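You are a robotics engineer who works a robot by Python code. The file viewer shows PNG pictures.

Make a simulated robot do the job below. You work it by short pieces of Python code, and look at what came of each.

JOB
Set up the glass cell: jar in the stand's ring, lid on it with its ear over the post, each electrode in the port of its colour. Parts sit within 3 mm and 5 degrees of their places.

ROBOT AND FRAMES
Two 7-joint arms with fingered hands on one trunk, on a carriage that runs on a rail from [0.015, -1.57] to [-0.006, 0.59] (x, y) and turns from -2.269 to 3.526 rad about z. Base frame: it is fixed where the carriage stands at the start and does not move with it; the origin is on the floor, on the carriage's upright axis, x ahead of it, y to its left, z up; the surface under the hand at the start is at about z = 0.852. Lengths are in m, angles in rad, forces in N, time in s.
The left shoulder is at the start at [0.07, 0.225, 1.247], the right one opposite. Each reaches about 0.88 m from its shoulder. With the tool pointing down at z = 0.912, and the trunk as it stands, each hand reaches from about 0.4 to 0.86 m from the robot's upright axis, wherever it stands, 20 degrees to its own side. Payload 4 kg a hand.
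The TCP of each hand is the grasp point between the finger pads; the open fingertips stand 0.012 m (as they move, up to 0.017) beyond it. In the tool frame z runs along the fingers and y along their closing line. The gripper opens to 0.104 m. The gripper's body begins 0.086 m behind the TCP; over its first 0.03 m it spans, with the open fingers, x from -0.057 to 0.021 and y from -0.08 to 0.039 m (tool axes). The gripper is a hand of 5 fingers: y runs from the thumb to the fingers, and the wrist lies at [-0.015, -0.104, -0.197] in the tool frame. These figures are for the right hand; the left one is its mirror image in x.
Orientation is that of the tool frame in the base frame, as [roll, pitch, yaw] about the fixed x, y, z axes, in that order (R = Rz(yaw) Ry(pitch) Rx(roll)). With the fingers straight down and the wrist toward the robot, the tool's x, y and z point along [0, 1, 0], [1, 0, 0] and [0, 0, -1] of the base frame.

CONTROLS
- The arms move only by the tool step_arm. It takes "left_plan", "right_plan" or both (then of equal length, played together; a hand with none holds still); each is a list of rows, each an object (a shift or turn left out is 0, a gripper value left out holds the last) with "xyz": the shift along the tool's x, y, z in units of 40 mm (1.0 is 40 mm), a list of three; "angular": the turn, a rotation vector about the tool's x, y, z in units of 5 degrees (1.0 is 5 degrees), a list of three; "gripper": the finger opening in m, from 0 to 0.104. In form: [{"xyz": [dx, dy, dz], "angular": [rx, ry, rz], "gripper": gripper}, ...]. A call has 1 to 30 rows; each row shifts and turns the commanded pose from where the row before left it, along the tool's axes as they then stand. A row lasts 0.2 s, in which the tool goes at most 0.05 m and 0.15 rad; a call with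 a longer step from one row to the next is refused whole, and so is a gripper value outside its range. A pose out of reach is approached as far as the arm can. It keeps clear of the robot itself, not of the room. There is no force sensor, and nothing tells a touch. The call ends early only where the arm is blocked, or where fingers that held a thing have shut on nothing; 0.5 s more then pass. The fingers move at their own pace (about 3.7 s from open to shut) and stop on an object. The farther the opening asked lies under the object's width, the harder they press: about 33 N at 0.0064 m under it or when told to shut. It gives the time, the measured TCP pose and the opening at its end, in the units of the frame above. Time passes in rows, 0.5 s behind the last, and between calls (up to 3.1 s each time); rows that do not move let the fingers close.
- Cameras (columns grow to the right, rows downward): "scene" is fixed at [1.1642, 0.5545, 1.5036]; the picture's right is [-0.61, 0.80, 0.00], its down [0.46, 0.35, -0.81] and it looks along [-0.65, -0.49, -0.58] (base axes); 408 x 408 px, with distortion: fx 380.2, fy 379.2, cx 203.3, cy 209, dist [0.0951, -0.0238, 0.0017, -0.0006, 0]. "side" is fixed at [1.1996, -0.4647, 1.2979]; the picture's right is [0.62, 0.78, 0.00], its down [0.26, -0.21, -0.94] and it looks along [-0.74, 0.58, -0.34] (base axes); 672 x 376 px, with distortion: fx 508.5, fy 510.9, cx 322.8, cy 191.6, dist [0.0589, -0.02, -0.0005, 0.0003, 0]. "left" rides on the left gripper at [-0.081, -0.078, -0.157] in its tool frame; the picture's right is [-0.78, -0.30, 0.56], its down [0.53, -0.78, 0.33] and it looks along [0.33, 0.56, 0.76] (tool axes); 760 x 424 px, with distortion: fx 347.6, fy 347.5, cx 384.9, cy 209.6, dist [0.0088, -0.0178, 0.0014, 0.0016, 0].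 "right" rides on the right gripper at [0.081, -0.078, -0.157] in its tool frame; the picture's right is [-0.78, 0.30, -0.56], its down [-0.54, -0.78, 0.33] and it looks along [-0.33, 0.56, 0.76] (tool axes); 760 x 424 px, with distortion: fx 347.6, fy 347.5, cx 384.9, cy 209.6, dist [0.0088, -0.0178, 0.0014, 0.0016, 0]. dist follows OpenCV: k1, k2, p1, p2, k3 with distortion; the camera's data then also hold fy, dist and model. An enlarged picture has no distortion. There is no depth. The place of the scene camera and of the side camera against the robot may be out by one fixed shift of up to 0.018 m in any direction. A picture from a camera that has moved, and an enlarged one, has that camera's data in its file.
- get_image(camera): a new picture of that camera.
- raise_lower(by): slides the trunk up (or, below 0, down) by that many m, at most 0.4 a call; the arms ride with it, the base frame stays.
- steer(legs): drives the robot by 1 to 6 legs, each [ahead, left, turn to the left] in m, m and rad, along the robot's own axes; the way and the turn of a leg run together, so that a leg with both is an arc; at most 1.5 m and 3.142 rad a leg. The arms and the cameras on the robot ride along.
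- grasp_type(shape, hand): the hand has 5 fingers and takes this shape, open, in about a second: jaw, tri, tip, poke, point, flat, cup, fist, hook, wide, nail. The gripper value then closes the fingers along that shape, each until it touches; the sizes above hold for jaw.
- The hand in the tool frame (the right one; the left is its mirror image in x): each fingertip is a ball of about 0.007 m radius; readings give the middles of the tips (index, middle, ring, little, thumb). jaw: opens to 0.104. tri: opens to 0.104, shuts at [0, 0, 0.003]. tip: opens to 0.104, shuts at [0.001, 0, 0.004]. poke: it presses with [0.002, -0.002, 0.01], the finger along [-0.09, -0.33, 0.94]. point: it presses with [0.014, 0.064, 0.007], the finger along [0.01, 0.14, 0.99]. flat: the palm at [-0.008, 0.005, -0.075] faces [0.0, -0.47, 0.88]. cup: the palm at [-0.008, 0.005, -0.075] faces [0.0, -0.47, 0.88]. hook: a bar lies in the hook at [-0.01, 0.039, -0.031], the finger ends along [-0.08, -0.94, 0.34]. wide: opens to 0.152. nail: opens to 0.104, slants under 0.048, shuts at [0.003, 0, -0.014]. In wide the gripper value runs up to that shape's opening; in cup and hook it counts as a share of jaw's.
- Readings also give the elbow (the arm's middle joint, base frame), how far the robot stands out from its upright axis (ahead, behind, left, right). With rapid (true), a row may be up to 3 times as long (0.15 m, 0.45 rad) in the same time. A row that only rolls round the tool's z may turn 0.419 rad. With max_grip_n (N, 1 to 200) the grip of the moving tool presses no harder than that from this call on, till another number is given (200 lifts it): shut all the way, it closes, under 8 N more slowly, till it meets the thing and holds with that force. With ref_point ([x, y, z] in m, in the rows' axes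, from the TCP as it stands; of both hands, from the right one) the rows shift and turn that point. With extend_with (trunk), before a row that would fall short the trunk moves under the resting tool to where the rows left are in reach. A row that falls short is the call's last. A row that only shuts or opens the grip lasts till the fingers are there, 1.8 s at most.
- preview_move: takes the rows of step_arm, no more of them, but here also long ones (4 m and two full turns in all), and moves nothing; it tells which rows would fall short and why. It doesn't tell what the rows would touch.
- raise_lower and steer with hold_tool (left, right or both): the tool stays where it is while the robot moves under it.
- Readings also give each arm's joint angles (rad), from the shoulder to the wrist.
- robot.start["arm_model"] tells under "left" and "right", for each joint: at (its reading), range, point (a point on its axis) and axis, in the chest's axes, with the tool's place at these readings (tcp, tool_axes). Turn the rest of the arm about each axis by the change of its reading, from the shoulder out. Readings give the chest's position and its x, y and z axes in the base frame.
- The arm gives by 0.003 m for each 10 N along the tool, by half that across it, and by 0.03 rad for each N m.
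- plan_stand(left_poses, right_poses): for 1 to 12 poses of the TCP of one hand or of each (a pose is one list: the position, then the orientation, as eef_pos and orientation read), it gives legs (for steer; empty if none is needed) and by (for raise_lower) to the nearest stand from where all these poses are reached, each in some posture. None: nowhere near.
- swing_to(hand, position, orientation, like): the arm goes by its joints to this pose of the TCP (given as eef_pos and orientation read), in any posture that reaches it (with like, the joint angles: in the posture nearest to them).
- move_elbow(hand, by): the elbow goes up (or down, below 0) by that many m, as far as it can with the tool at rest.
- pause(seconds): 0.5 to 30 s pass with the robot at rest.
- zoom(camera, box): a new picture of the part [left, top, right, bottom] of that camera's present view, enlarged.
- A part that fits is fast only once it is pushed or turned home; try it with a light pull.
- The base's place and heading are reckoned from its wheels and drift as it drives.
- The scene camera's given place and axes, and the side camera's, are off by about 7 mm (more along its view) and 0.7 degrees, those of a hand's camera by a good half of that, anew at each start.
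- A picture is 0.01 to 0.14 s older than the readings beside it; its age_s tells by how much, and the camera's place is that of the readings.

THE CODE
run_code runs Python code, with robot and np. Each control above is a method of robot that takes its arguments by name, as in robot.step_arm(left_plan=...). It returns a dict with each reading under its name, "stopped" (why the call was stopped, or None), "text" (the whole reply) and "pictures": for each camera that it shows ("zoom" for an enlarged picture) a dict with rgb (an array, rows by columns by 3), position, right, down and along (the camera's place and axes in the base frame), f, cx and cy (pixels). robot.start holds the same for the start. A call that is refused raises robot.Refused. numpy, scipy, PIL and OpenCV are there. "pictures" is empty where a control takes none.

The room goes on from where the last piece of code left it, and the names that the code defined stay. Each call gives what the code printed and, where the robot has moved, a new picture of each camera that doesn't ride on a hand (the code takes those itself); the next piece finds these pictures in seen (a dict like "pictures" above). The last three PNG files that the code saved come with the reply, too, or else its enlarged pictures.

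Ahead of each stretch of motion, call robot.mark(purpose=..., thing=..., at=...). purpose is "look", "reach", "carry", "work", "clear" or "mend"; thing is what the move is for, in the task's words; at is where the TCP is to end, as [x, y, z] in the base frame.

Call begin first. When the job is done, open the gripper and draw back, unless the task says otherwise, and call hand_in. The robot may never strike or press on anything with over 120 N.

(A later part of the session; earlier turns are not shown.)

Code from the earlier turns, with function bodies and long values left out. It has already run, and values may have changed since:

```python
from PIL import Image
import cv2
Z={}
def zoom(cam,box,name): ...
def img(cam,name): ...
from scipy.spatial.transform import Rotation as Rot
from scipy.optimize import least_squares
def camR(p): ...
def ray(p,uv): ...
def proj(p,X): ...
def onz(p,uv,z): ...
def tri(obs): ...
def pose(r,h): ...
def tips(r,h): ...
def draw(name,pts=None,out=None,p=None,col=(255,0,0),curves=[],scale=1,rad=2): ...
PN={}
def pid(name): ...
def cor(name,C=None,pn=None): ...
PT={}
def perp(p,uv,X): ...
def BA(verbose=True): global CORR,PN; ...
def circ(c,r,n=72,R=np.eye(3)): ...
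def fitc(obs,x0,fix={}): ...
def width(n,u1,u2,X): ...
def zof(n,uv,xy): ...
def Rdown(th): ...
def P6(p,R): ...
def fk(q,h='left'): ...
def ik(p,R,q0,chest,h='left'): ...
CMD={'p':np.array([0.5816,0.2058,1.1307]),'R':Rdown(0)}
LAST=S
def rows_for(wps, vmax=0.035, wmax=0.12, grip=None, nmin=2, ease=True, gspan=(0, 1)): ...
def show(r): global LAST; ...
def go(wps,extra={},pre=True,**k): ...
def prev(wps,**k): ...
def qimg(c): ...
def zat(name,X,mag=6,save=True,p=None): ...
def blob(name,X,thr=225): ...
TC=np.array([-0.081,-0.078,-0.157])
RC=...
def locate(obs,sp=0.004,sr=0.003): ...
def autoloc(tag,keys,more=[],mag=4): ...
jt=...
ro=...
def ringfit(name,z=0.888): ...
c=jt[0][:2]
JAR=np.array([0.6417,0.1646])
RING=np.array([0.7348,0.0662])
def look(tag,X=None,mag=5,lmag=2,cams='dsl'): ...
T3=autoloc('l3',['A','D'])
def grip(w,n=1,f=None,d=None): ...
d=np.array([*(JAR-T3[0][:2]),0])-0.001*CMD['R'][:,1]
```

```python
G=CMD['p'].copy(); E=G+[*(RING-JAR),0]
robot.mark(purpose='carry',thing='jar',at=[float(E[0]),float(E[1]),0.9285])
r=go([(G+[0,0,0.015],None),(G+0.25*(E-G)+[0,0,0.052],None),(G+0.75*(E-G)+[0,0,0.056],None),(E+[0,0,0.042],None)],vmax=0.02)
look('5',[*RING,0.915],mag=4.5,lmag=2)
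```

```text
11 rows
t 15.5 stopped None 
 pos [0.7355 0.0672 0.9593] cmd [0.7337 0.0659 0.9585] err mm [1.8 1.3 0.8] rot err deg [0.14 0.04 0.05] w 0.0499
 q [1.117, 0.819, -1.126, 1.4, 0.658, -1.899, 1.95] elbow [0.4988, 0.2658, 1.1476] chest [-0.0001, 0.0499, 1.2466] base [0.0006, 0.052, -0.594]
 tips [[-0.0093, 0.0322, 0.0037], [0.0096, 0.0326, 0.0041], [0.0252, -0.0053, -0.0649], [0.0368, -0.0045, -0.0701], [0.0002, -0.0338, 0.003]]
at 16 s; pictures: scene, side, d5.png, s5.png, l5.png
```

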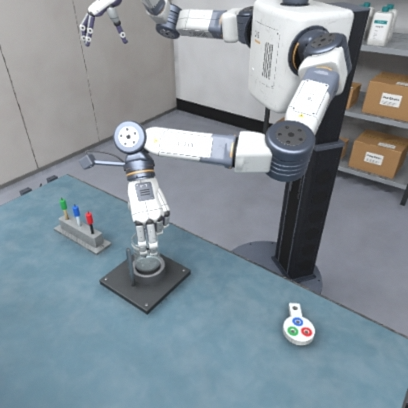

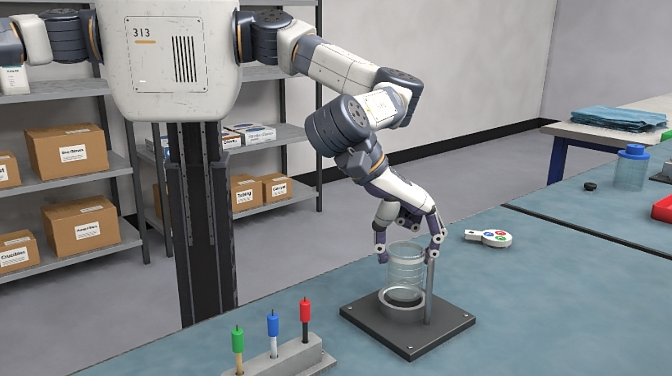

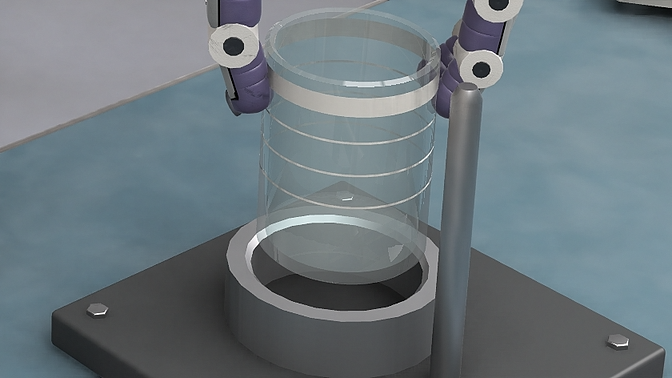

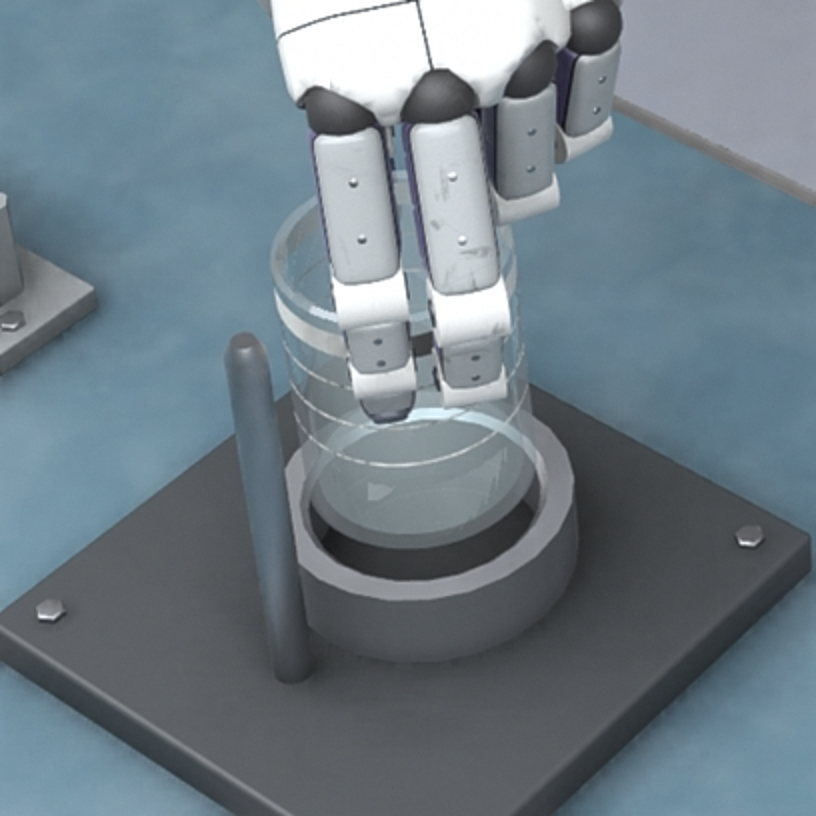

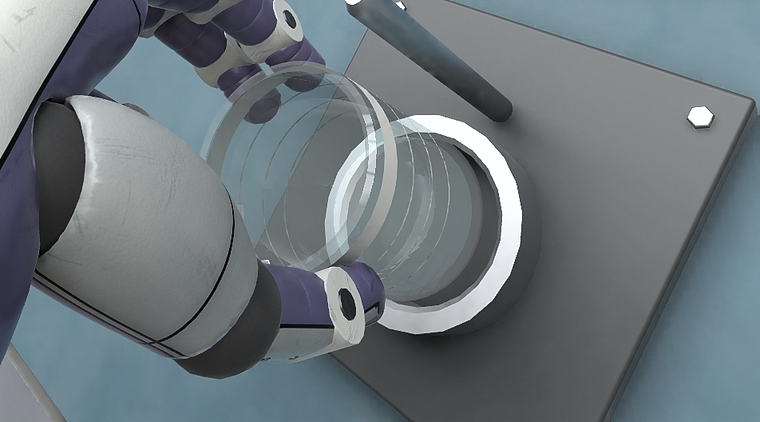

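```python
T5=autoloc('l5',['B','C','post'])
cv=[circ([*RING,.926+.043],.029),circ([*RING,.853+.043],.029)]
draw('d5',p=cor('d5'),curves=cv+[circ([*RING,.888],.038)],scale=2);draw('s5',p=cor('s5'),curves=cv+[circ([*RING,.888],.038)],scale=2.5)
zat('l5b',[*RING,.925],3,False);draw('l5b',p=cor('l5b'),curves=cv+[circ([*RING,.888],.038)],scale=1.5);
```

```text
B [381.4 378.9] (np.float64(24.7), np.int32(147))
C [371.4 200.4] (np.float64(14.7), np.int32(1324))
post [371.6 197.8] (np.float64(16.9), np.int32(1256))
located TCP [0.7349 0.0644 0.9615] minus cmd [ 1.2 -1.5  3. ] rot-cmd [ 0.38  0.32 -0.05] res [0.49 0.51 0.48]
at 16 s; pictures: d5_o.png, s5_o.png, l5b_o.png
```

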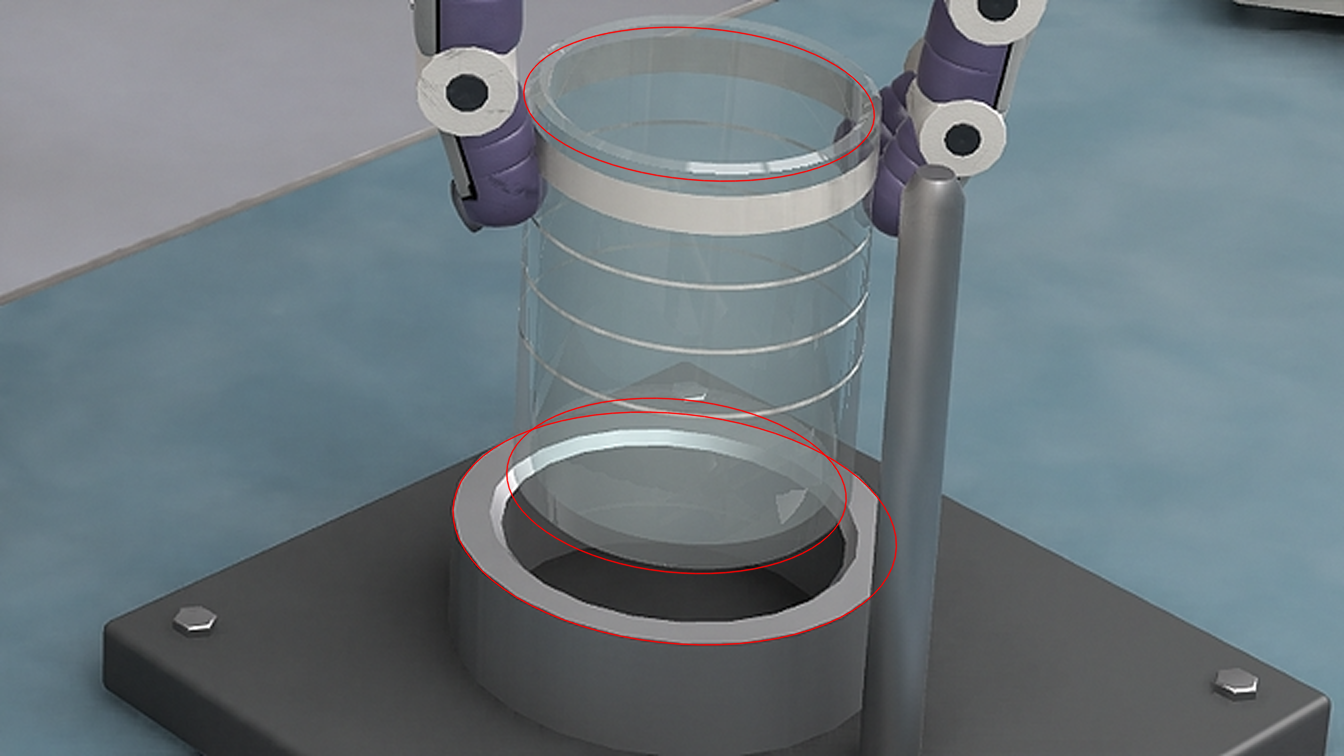

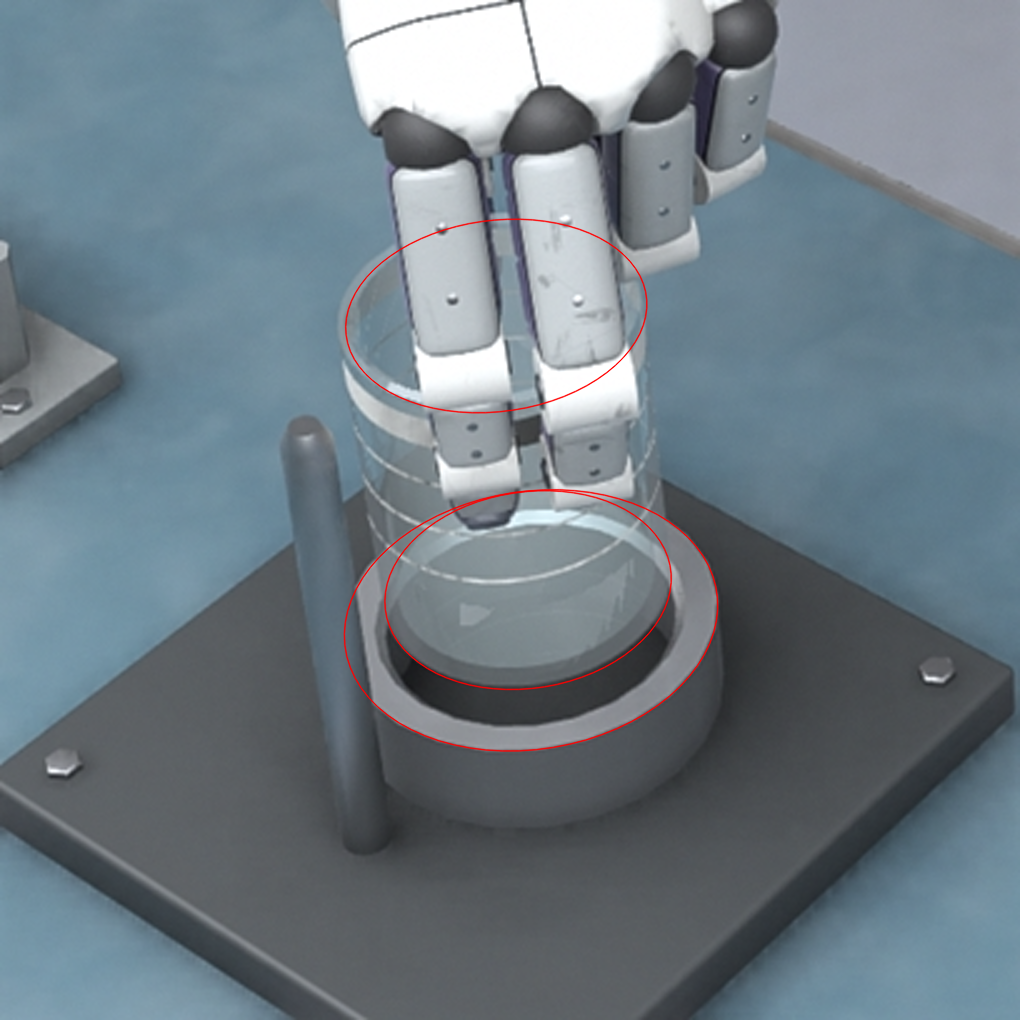

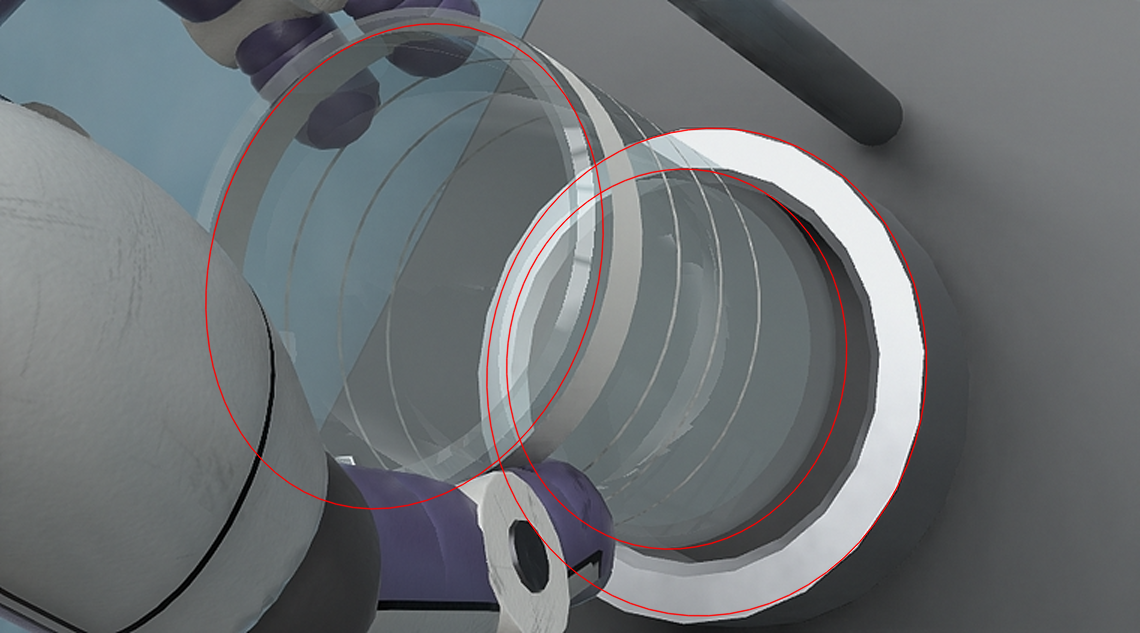

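```python
E2=CMD['p']+[-0.0012,-0.0003,0]
r=go([(E2+[0,0,-0.004],None),(E2+[0,0,-0.032],None)],vmax=0.006)
look('6',[*RING,0.915],mag=4.5,lmag=2)
cv=[circ([*RING,.926+.012],.029),circ([*RING,.853+.012],.029)]
draw('d6',p=cor('d6'),curves=cv,scale=2);draw('s6',p=cor('s6'),curves=cv,scale=2.5);
```

```text
8 rows
t 17.4 stopped None 
 pos [0.7343 0.0664 0.9295] cmd [0.7325 0.0656 0.9265] err mm [1.8 0.8 3. ] rot err deg [ 0.04 -0.1   0.05] w 0.0498
 q [1.082, 0.808, -1.157, 1.372, 0.651, -1.838, 1.986] elbow [0.4975, 0.2643, 1.1379] chest [-0.0005, 0.0512, 1.2478] base [0.0006, 0.052, -0.594]
 tips [[-0.0093, 0.0322, 0.0037], [0.0096, 0.0326, 0.0041], [0.0252, -0.0053, -0.0649], [0.0368, -0.0045, -0.0701], [0.0002, -0.0338, 0.003]]
at 17 s; pictures: scene, side, l6.png, d6_o.png, s6_o.png
```

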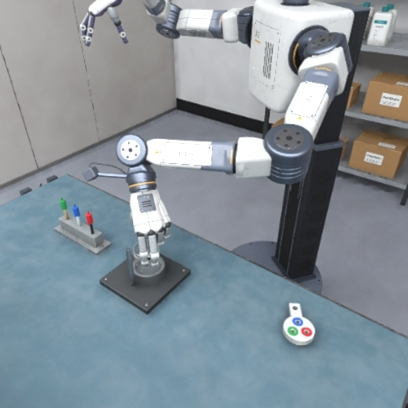

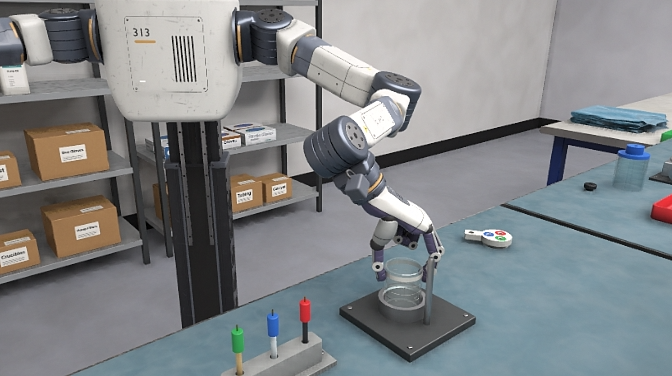

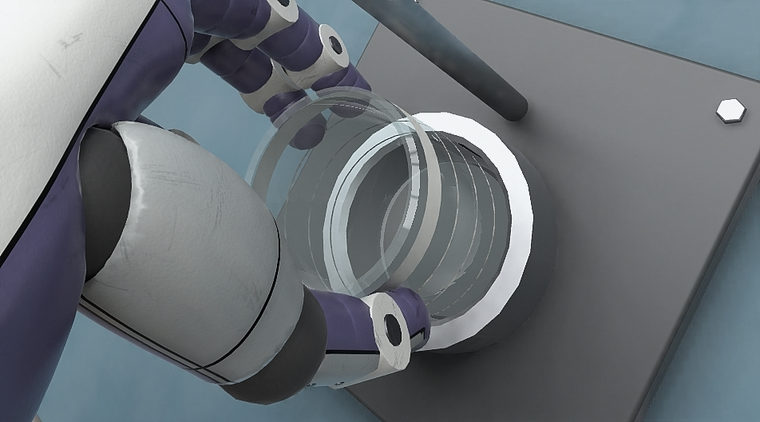

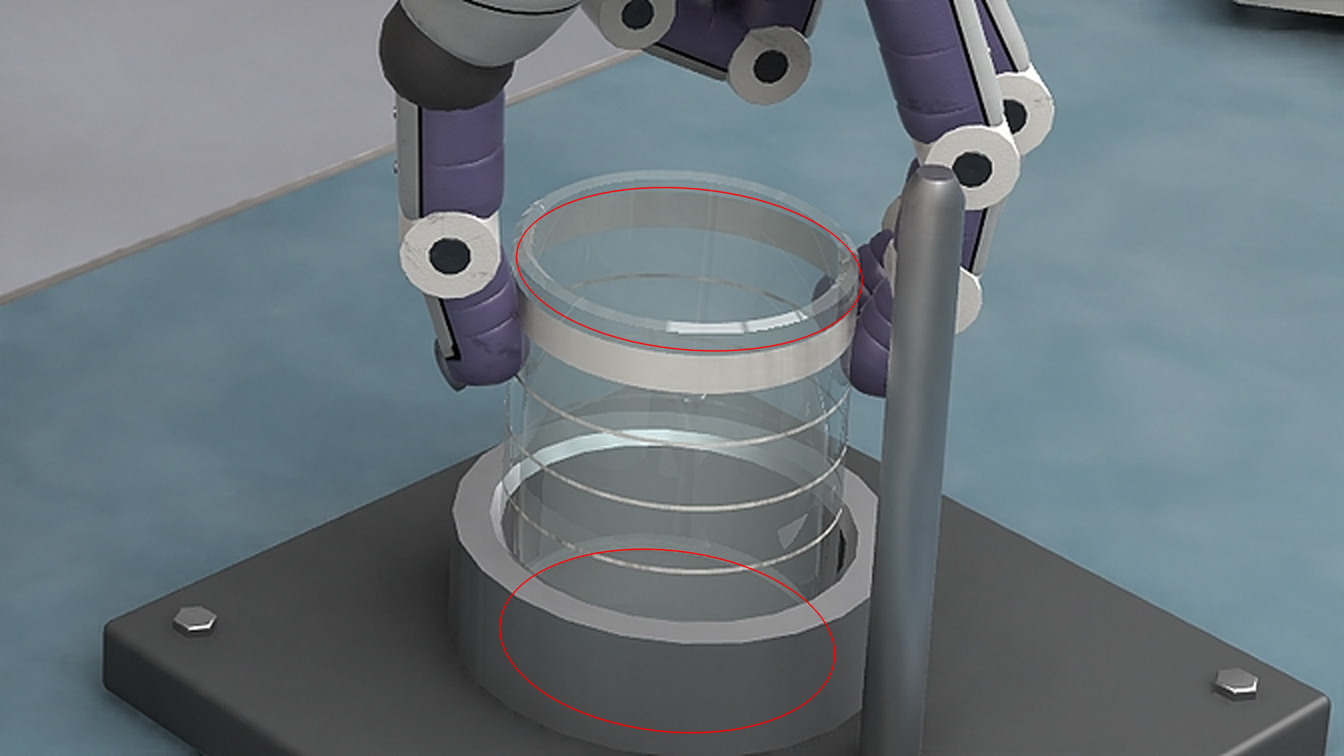

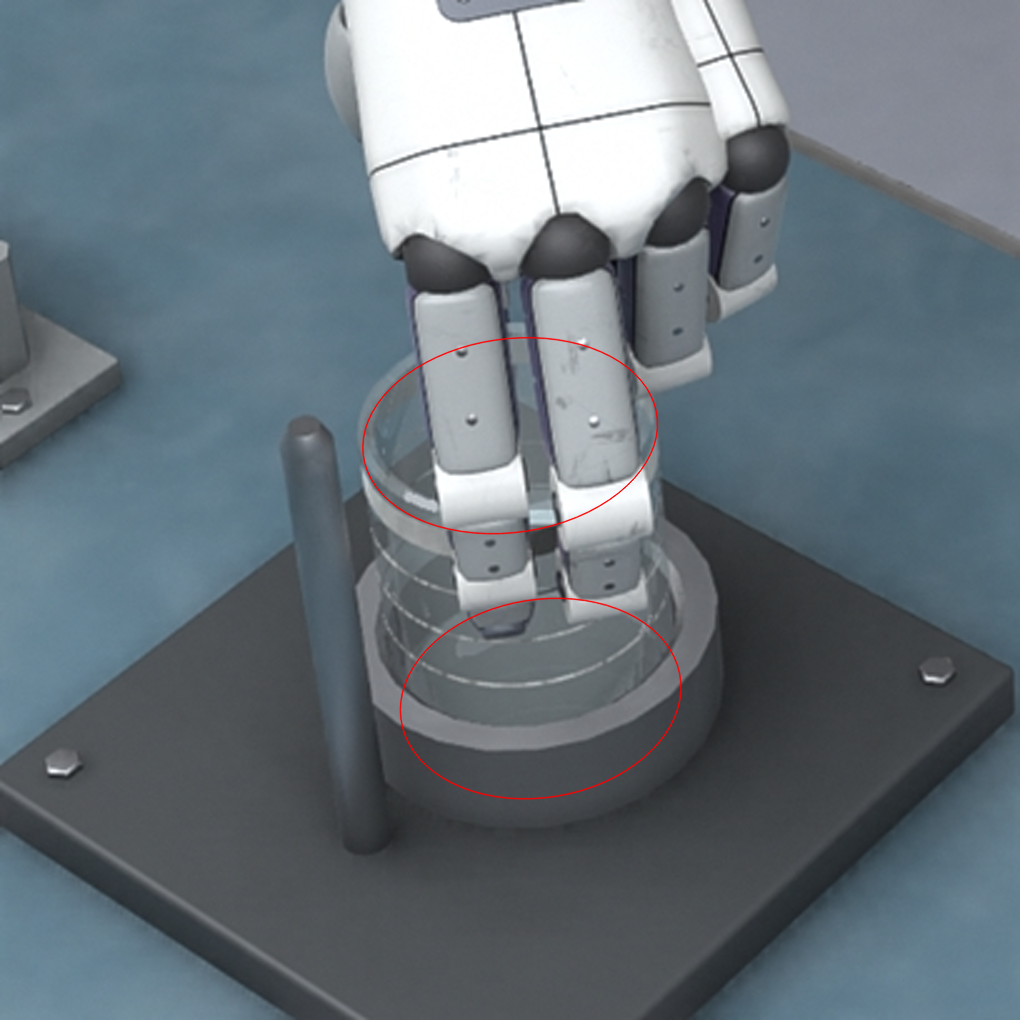

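```python
print('ring floor',fitc({'d_ring':[(310,185),(240,199)],'s_ring':[(235,188)],'l_ring':[(410,121)]},[*RING,.864,.03],{0:RING[0],1:RING[1],3:.0298}))
print('ring bottom',fitc({'d_ring':[(320,327),(215,302),(420,309)],'s_ring':[(225,312),(300,285)]},[*RING,.864,.038],{0:RING[0],1:RING[1],3:.038}))
print('line z before',fitc({'d_jar':[(335,274),(280,265)],'s_jar':[(204,272)]},[*JAR,.88,.029],{0:JAR[0],1:JAR[1],3:.0293}))
print('line z now',fitc({'d6':[(700/2,572/2),(600/2,556/2)],'s6':[(520/2.5,686/2.5)]},[*RING,.89,.029],{0:RING[0],1:RING[1],3:.0293}))
print('line z above',fitc({'d5':[(715/2,417/2)],'s5':[(500/2.5,581/2.5)]},[*RING,.92,.029],{0:RING[0]+.001,1:RING[1],3:.0293}))
```

```text
ring floor (array([0.7348, 0.0662, 0.8654, 0.0298]), np.float64(0.7))
ring bottom (array([0.7348, 0.0662, 0.8661, 0.038 ]), np.float64(0.34))
line z before (array([0.6417, 0.1646, 0.882 , 0.0293]), np.float64(0.26))
line z now (array([0.7348, 0.0662, 0.8964, 0.0293]), np.float64(0.19))
line z above (array([0.7358, 0.0662, 0.9262, 0.0293]), np.float64(0.02))
at 17 s; pictures: none, as the robot has not moved
```

```python
r=go([(CMD['p']+[0,0,-0.002],None)],vmax=0.006)
zat('d7',[*RING,0.915],4.5,False)
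draw('d7',p=cor('d7'),curves=cv,scale=2);
X=onz(cor('d_stand'),(335,360),0.853); print('plate top',zof('d_stand',(335,340),X))
```

```text
2 rows
t 18.1 stopped None 
 pos [0.7343 0.0665 0.9291] cmd [0.7325 0.0656 0.9245] err mm [1.8 0.9 4.6] rot err deg [-0.02 -0.19  0.05] w 0.0499
 q [1.08, 0.808, -1.157, 1.374, 0.651, -1.836, 1.986] elbow [0.4975, 0.2643, 1.1379] chest [-0.0005, 0.051, 1.2477] base [0.0007, 0.0519, -0.596]
 tips [[-0.0093, 0.0322, 0.0037], [0.0096, 0.0326, 0.0041], [0.0252, -0.0053, -0.0649], [0.0368, -0.0045, -0.0701], [0.0002, -0.0338, 0.003]]
plate top 0.8659484563304352
at 18 s; pictures: scene, side, d7_o.png
```

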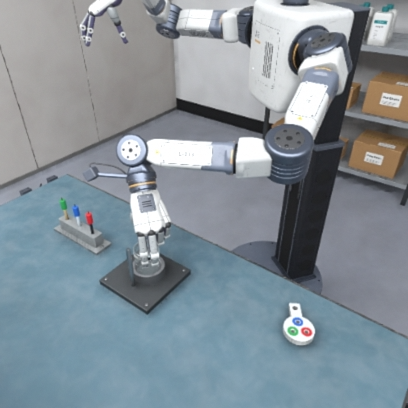

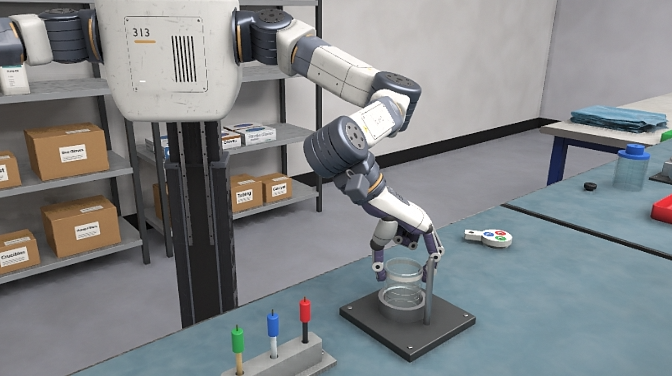

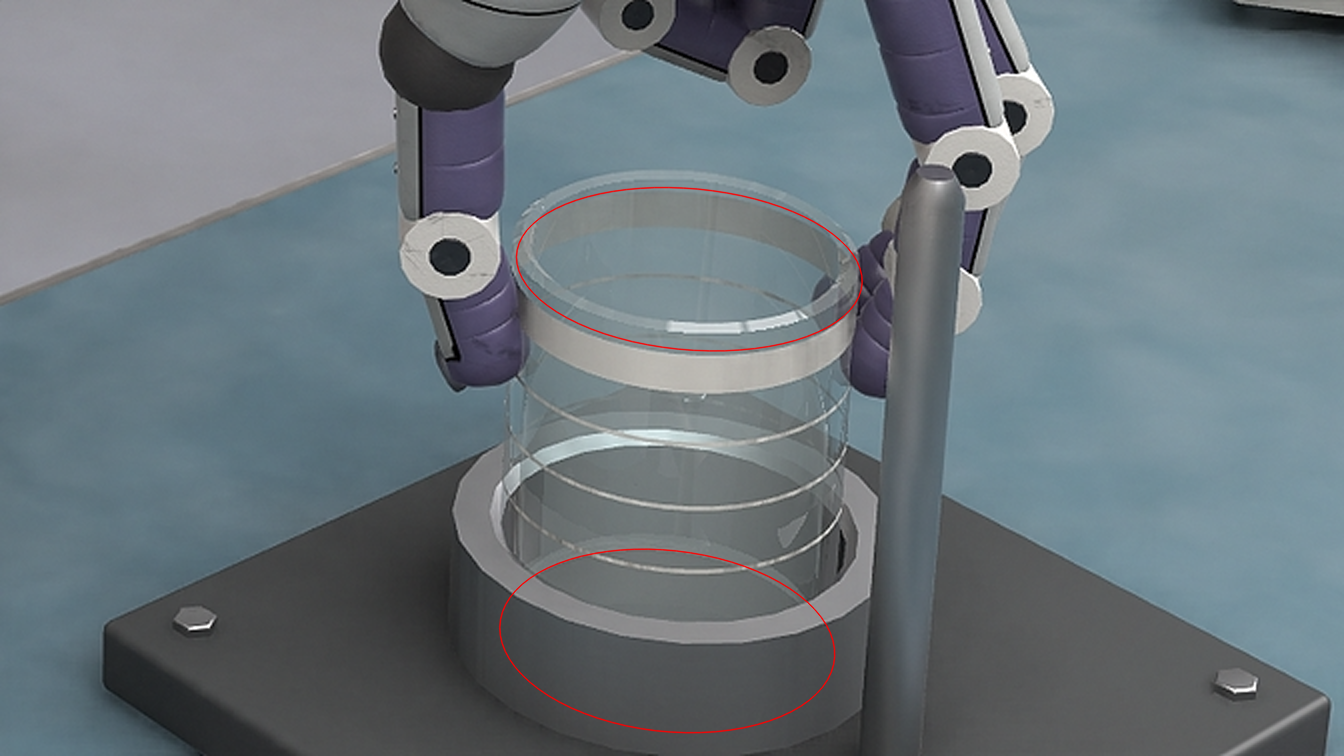

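```python
LC=(PT['Lb']+PT['Lr']+PT['Lg'])/3; print(LC,np.degrees(np.arctan2(*(PT['Le']-LC)[1::-1])),np.degrees(np.arctan2(*(PT['post'][:2]-RING)[::-1])))
robot.mark(purpose='clear',thing='jar',at=[float(CMD['p'][0]),float(CMD['p'][1]),0.995])
grip(0.076,1,None,np.array([0,0,0.003]))
c=CMD['p'].copy()
W=[([c[0],c[1],0.965],None),([c[0]-0.005,c[1]+0.02,1.0],50),([0.70,0.25,0.98],-20),([LC[0],LC[1]-0.01,0.925],-78),([LC[0],LC[1],0.895],-84)]
prev(W,wmax=0.14)
```

```text
[0.669  0.4161 0.8704] -145.4606696005676 0.7321812696317125
t 19.0 stopped None 
 pos [0.7338 0.0663 0.9249] cmd [0.7325 0.0656 0.9275] err mm [ 1.3  0.7 -2.6] rot err deg [ 0.07 -0.05  0.1 ] w 0.0765
 q [1.079, 0.806, -1.157, 1.37, 0.651, -1.836, 1.986] elbow [0.4999, 0.2659, 1.1401] chest [-0.0011, 0.0518, 1.2477] base [0.0006, 0.0519, -0.596]
 tips [[-0.009, 0.0457, 0.0054], [0.0088, 0.0451, 0.0038], [0.0255, -0.0074, -0.0613], [0.0367, -0.0076, -0.067], [-0.0002, -0.0462, 0.0032]]
22 every row is in reach
left fingertips at the last pose, as now bent (base frame): [[0.666, 0.372, 0.891], [0.684, 0.374, 0.891], [0.694, 0.427, 0.956], [0.706, 0.428, 0.962], [0.665, 0.463, 0.892]]
at 19 s; pictures: scene, side
```

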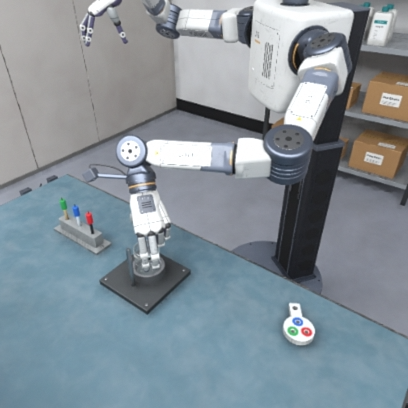

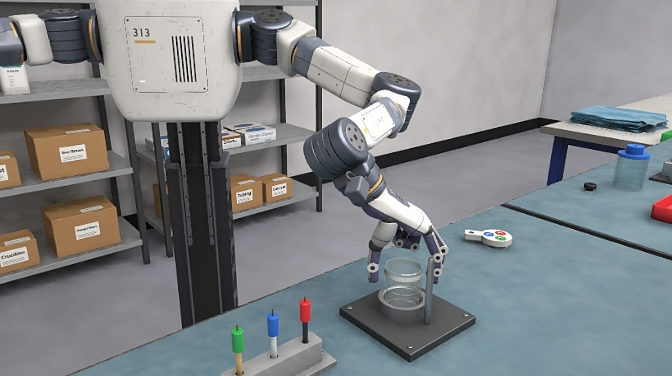

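```python
robot.mark(purpose='reach',thing='lid',at=[float(LC[0]),float(LC[1]),0.867])
r=go(W,wmax=0.14,grip=0.08)
img('left','l8f')
look('8',LC+[0,0,0.008],mag=6,lmag=2)
```

```text
22 rows
t 23.9 stopped None 
 pos [0.669  0.4172 0.8934] cmd [0.669  0.4161 0.895 ] err mm [ 0.   1.1 -1.6] rot err deg [-0.24 -0.2   0.07] w 0.0807
 q [1.025, 1.56, -1.641, 0.932, 2.674, -1.204, -1.901] elbow [0.3891, 0.4665, 1.2337] chest [0.0002, 0.0507, 1.2471] base [0.0006, 0.052, -0.594]
 tips [[-0.0092, 0.0468, 0.0041], [0.0083, 0.0477, 0.0039], [0.0251, -0.0072, -0.0558], [0.0368, -0.0085, -0.0613], [-0.0008, -0.0478, 0.0035]]
l8f (424, 760, 3) {'position': array([0.5799, 0.4869, 1.0497]), 'right': array([-0.8028,  0.2097, -0.5582]), 'down': array([ 0.4508,  0.8261, -0.3381]), 'along': array([ 0.3903, -0.5231, -0.7577]), 'f': 347.6, 'cx': 384.9, 'cy': 209.6, 'fy': 347.5, 'dist': array([ 0.0088, -0.0178,  0.0014,  0.0016,  0.    ]), 'model': 'radial', 'age_s': 0.022}
at 24 s; pictures: scene, side, d8.png, s8.png, l8.png
```

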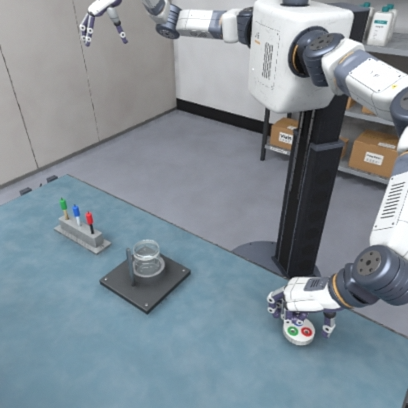

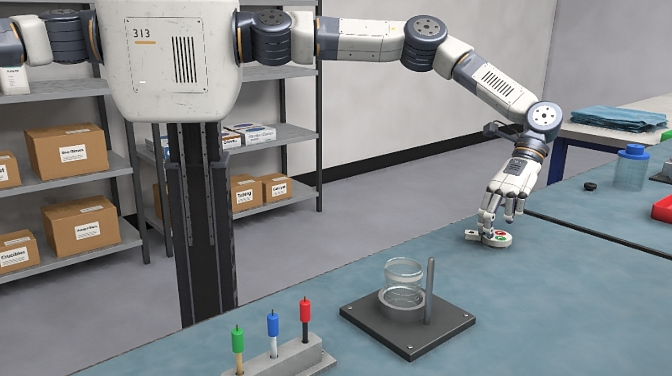

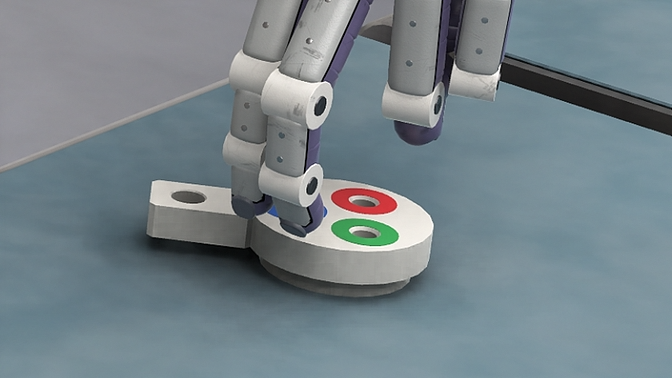

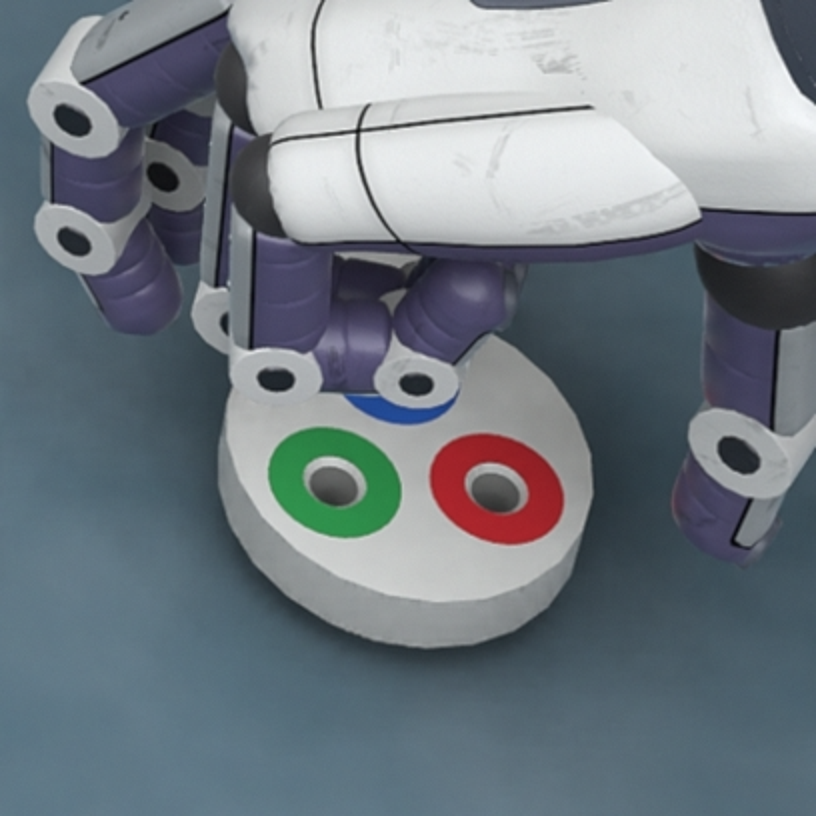

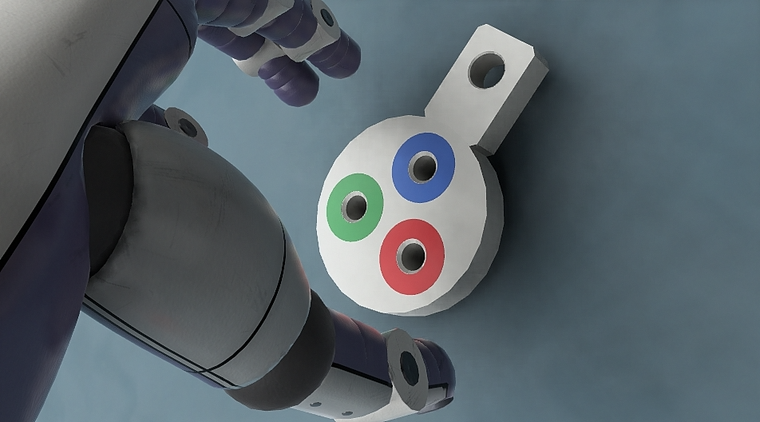

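```python
def cmask(rgb,c):
    a=rgb.astype(int); R,G,B=a[...,0],a[...,1],a[...,2]
    return {'r':(R-G>55)&(R-B>50),'g':(G-R>35)&(G-B>22),'b':(B-G>40)&(B-R>65)}[c].astype(np.uint8)
def port(name,c):
    m=cmask(Z[name]['rgb'],c); cs,hi=cv2.findContours(m,cv2.RETR_CCOMP,cv2.CHAIN_APPROX_NONE)
    inner=[k for k,h in zip(cs,hi[0]) if h[3]>=0 and len(k)>20]; k=max(inner,key=cv2.contourArea); e=cv2.fitEllipse(k); return e[0]
o=[('l8',port('l8',c),PT['L'+c]) for c in 'rgb']+[('l8',(486.5,70.5),PT['Le'])]; print([x[1] for x in o])
T8=locate(o)
print('lid in tool',T8[1].T@(LC-T8[0]))
print('port bore',fitc({'l8':[(401,258),(425,257),(413,244),(413,270)]},list(PT['Lr'])+[.004],{2:PT['Lr'][2]-.0015}))
print('lid r',fitc({'l8':[(317,220),(325,180),(360,131),(486,222),(470,270),(440,301),(385,314),(335,285)]},list(LC)+[.03],{2:LC[2]}))
```

```text
[(410.7598876953125, 255.98428344726562), (353.77105712890625, 206.55372619628906), (422.2727355957031, 166.65670776367188), (486.5, 70.5)]
located TCP [0.6695 0.4184 0.8921] minus cmd [ 0.5  2.3 -2.9] rot-cmd [-0.45  0.02  0.11] res [0.06 0.04 0.17 0.23]
lid in tool [-0.0007  0.0021  0.0217]
port bore (array([0.668 , 0.4312, 0.8689, 0.0039]), np.float64(0.13))
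lid r (array([0.6686, 0.4163, 0.8704, 0.0301]), np.float64(0.3))
at 24 s; pictures: none, as the robot has not moved
```

```python
tg=CMD['p']+np.array([LC[0],LC[1],0.8677])-T8[0]
r=go([(tg,Rot.from_rotvec(np.radians([0.3,0.1,0])).as_matrix()@CMD['R'])],vmax=0.01,grip=0.072)
zat('l9',LC,2)
o=[('l9',port('l9',c),PT['L'+c]) for c in 'rb']
T9=locate(o); print('lid in tool',T9[1].T@(LC-T9[0]))
if np.linalg.norm(T9[1].T@(LC-T9[0])-[0,0,-0.0027])<0.002:
    grip(0.048,1,12)
look('10',LC,mag=6,lmag=2)
```

```text
5 rows
t 25.2 stopped None 
 pos [0.6708 0.4134 0.8713] cmd [0.6684 0.4138 0.8706] err mm [ 2.4 -0.4  0.7] rot err deg [-0.1  -0.02  0.07] w 0.0749
 q [0.981, 1.513, -1.662, 0.887, 2.724, -1.178, -1.941] elbow [0.3995, 0.4581, 1.2227] chest [0.0003, 0.0507, 1.2471] base [0.0006, 0.052, -0.594]
 tips [[-0.009, 0.0416, 0.004], [0.0075, 0.0428, 0.0036], [0.0247, -0.0078, -0.0553], [0.0368, -0.0085, -0.0613], [0.0002, -0.0445, 0.0031]]
Traceback (most recent call last):
  File "code26", line 5, in <module>
    o=[('l9',port('l9',c),PT['L'+c]) for c in 'rb']
             ~~~~^^^^^^^^
  File "code25", line 7, in port
    inner=[k for k,h in zip(cs,hi[0]) if h[3]>=0 and len(k)>20]; k=max(inner,key=cv2.contourArea); e=cv2.fitEllipse(k); return e[0]
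                                                                   ~~~^^^^^^^^^^^^^^^^^^^^^^^^^^^
ValueError: max() iterable argument is empty
at 25 s; pictures: scene, side, l9.png
```

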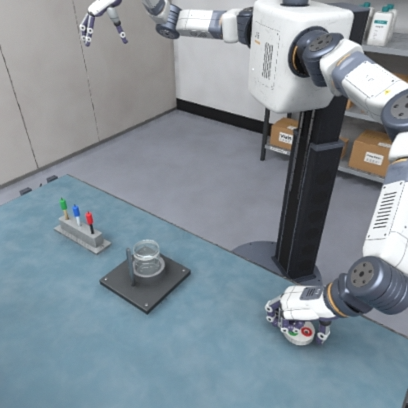

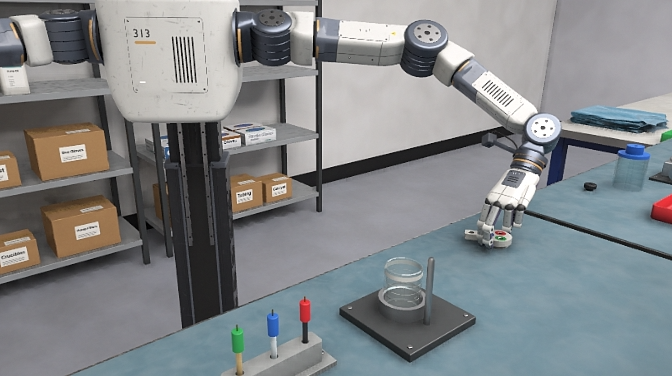

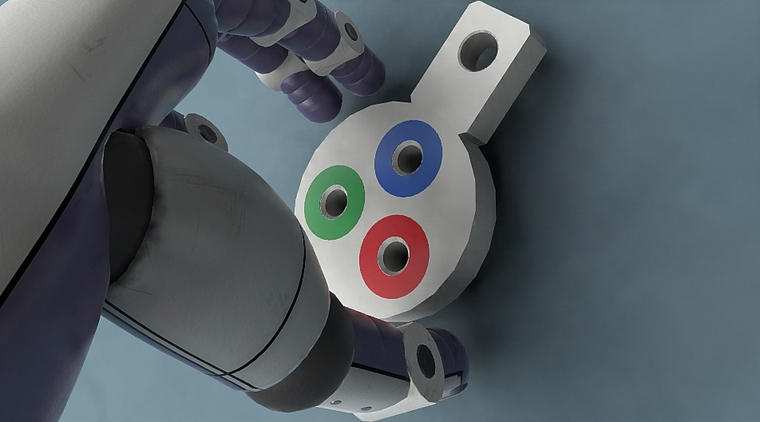

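```python
def cmask(rgb,c):
    h=cv2.cvtColor(cv2.GaussianBlur(np.ascontiguousarray(rgb),(3,3),0),cv2.COLOR_RGB2HSV).astype(int); H,Sa,V=h[...,0],h[...,1],h[...,2]
    return ({'r':((H<8)|(H>170))&(Sa>90),'g':(H>55)&(H<82)&(Sa>70),'b':(H>105)&(H<119)&(Sa>100)}[c]&(V>35)).astype(np.uint8)
o=[('l9',port('l9',c),PT['L'+c]) for c in 'rgb']+[('l9',(478,51.5),PT['Le'])]
T9=locate(o); print('lid in tool',T9[1].T@(LC-T9[0]))
look('10',LC,mag=6,cams='ds')
```

```text
located TCP [0.6707 0.4162 0.869 ] minus cmd [ 2.2  2.4 -1.6] rot-cmd [-0.3   0.1   0.25] res [0.05 0.05 0.21 0.29]
lid in tool [-0.0017 -0.0001 -0.0014]
at 25 s; pictures: d10.png, s10.png
```

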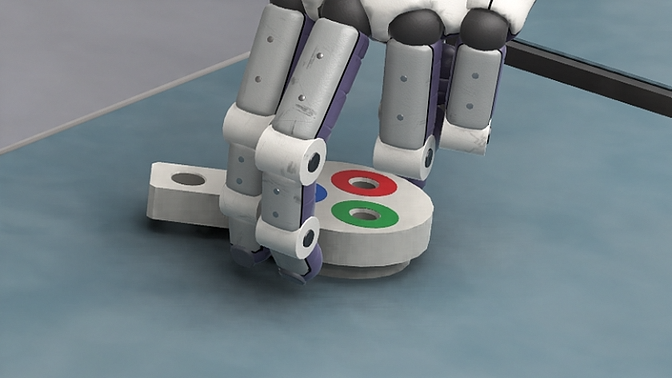

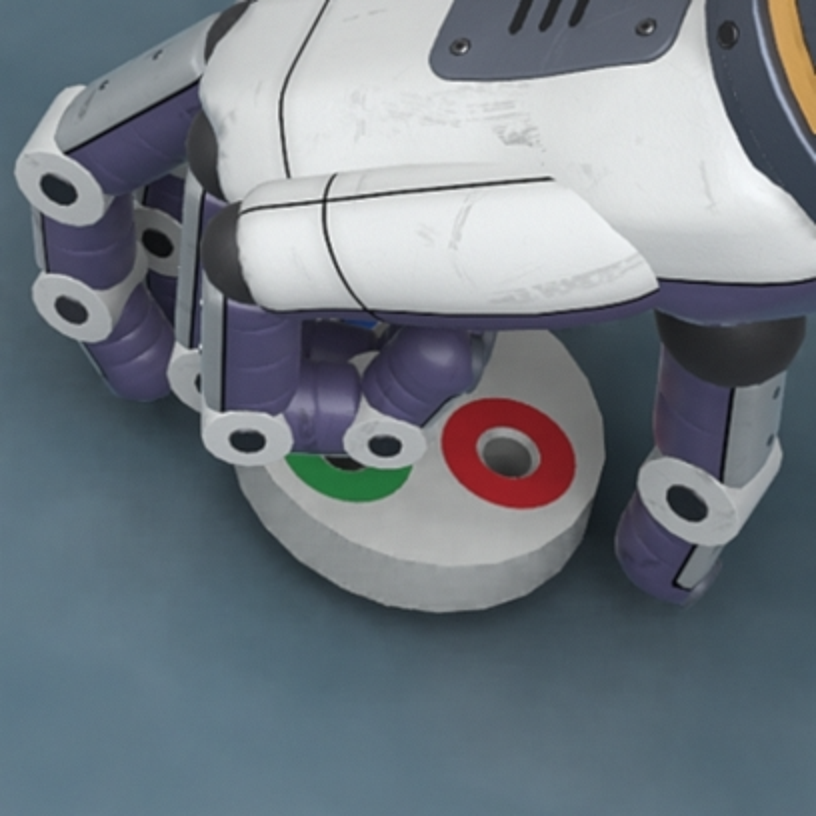

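```python
grip(0.046,1,14,np.array([-0.0012,0.0003,-0.0012]))
look('11',LC,mag=6,lmag=2)
o=[('l11',port('l11',c),PT['L'+c]) for c in 'rgb']
T11=locate(o); print('lid in tool',T11[1].T@(LC-T11[0]))
```

```text
t 26.1 stopped None 
 pos [0.6685 0.4145 0.8696] cmd [0.6672 0.4141 0.8694] err mm [1.3 0.4 0.2] rot err deg [-0.04 -0.02  0.07] w 0.0537
 q [0.976, 1.517, -1.663, 0.895, 2.728, -1.173, -1.944] elbow [0.4027, 0.4607, 1.223] chest [0.0004, 0.0509, 1.247] base [0.0006, 0.052, -0.594]
 tips [[-0.0091, 0.0315, 0.0046], [0.0092, 0.0318, 0.0039], [0.0242, -0.0069, -0.0584], [0.0356, -0.0076, -0.0642], [-0.0001, -0.0361, 0.0031]]
located TCP [0.6699 0.4159 0.867 ] minus cmd [ 2.6  1.8 -2.4] rot-cmd [-0.2   0.04  0.21] res [0.08 0.11 0.08]
lid in tool [-0.0009 -0.0003 -0.0034]
at 26 s; pictures: scene, side, d11.png, s11.png, l11.png
```

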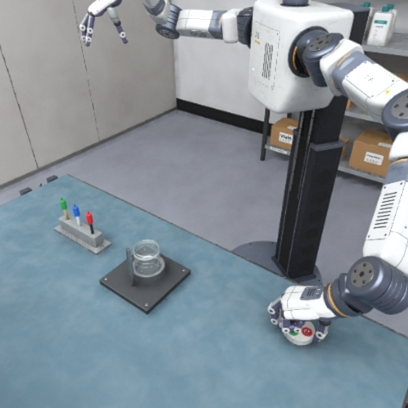

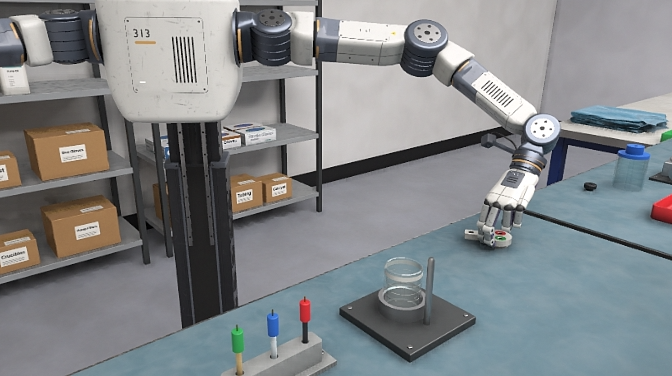

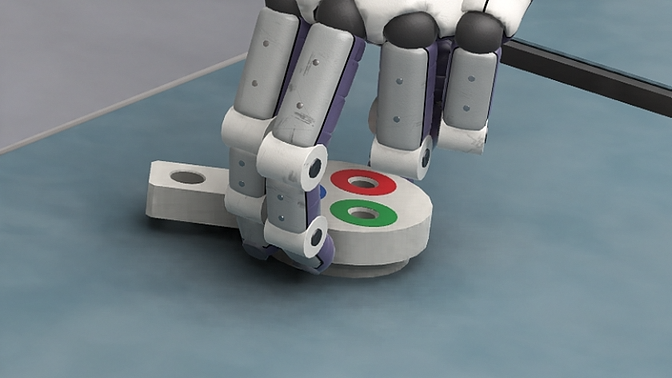

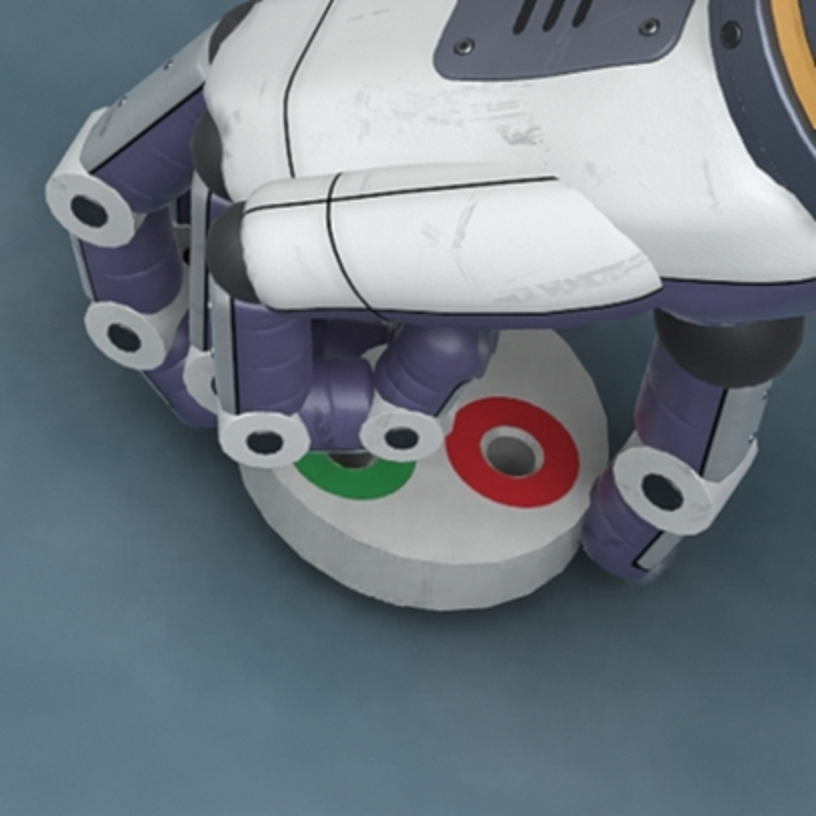

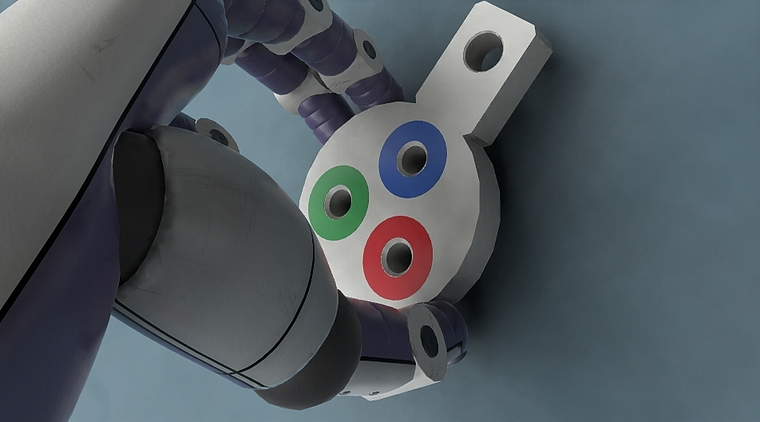

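```python
c=CMD['p'].copy()
W=[([c[0],c[1],0.895],-84),([c[0]+0.003,c[1]-0.015,0.935],-76),([0.70,0.25,0.995],-15),([0.73,0.09,1.008],52),([0.733,0.066,0.994],62.2)]
prev(W,wmax=0.125)
```

```text
24 every row is in reach
left fingertips at the last pose, as now bent (base frame): [[0.757, 0.091, 0.99], [0.741, 0.1, 0.99], [0.708, 0.073, 1.052], [0.698, 0.077, 1.058], [0.717, 0.035, 0.991]]
at 26 s; pictures: scene, side
```

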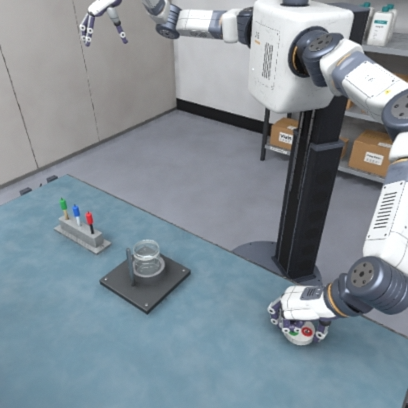

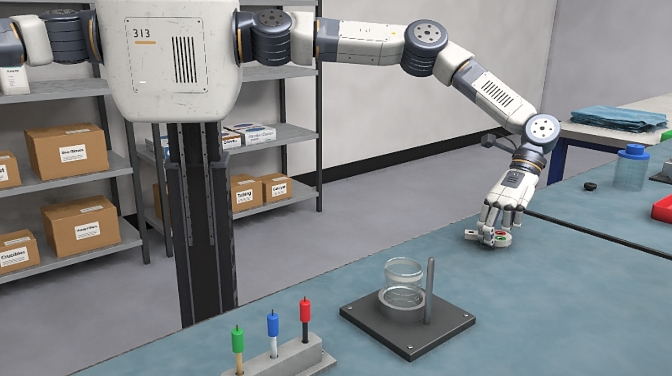

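```python
zat('djar2',[*RING,.93],6,False);zat('sjar2',[*RING,.93],6,False)
robot.mark(purpose='carry',thing='lid',at=[0.7348,0.0662,0.950])
r=go(W,wmax=0.125)
look('12',[RING[0]+0.015,RING[1],0.975],mag=5,lmag=2)
```

```text
24 rows
t 31.5 stopped None 
 pos [0.735  0.0679 0.9928] cmd [0.733 0.066 0.994] err mm [ 2.   1.9 -1.2] rot err deg [ 0.13 -0.07 -0.02] w 0.0511
 q [1.192, 0.801, -1.126, 1.37, 0.7, -2.012, 2.016] elbow [0.5084, 0.2561, 1.1604] chest [0.0003, 0.0507, 1.2471] base [0.0007, 0.0519, -0.594]
 tips [[-0.0091, 0.0315, 0.0046], [0.0083, 0.0307, 0.0038], [0.0253, -0.0042, -0.0657], [0.0369, -0.0045, -0.0709], [-0.001, -0.0361, 0.0032]]
at 31 s; pictures: scene, side, d12.png, s12.png, l12.png
```

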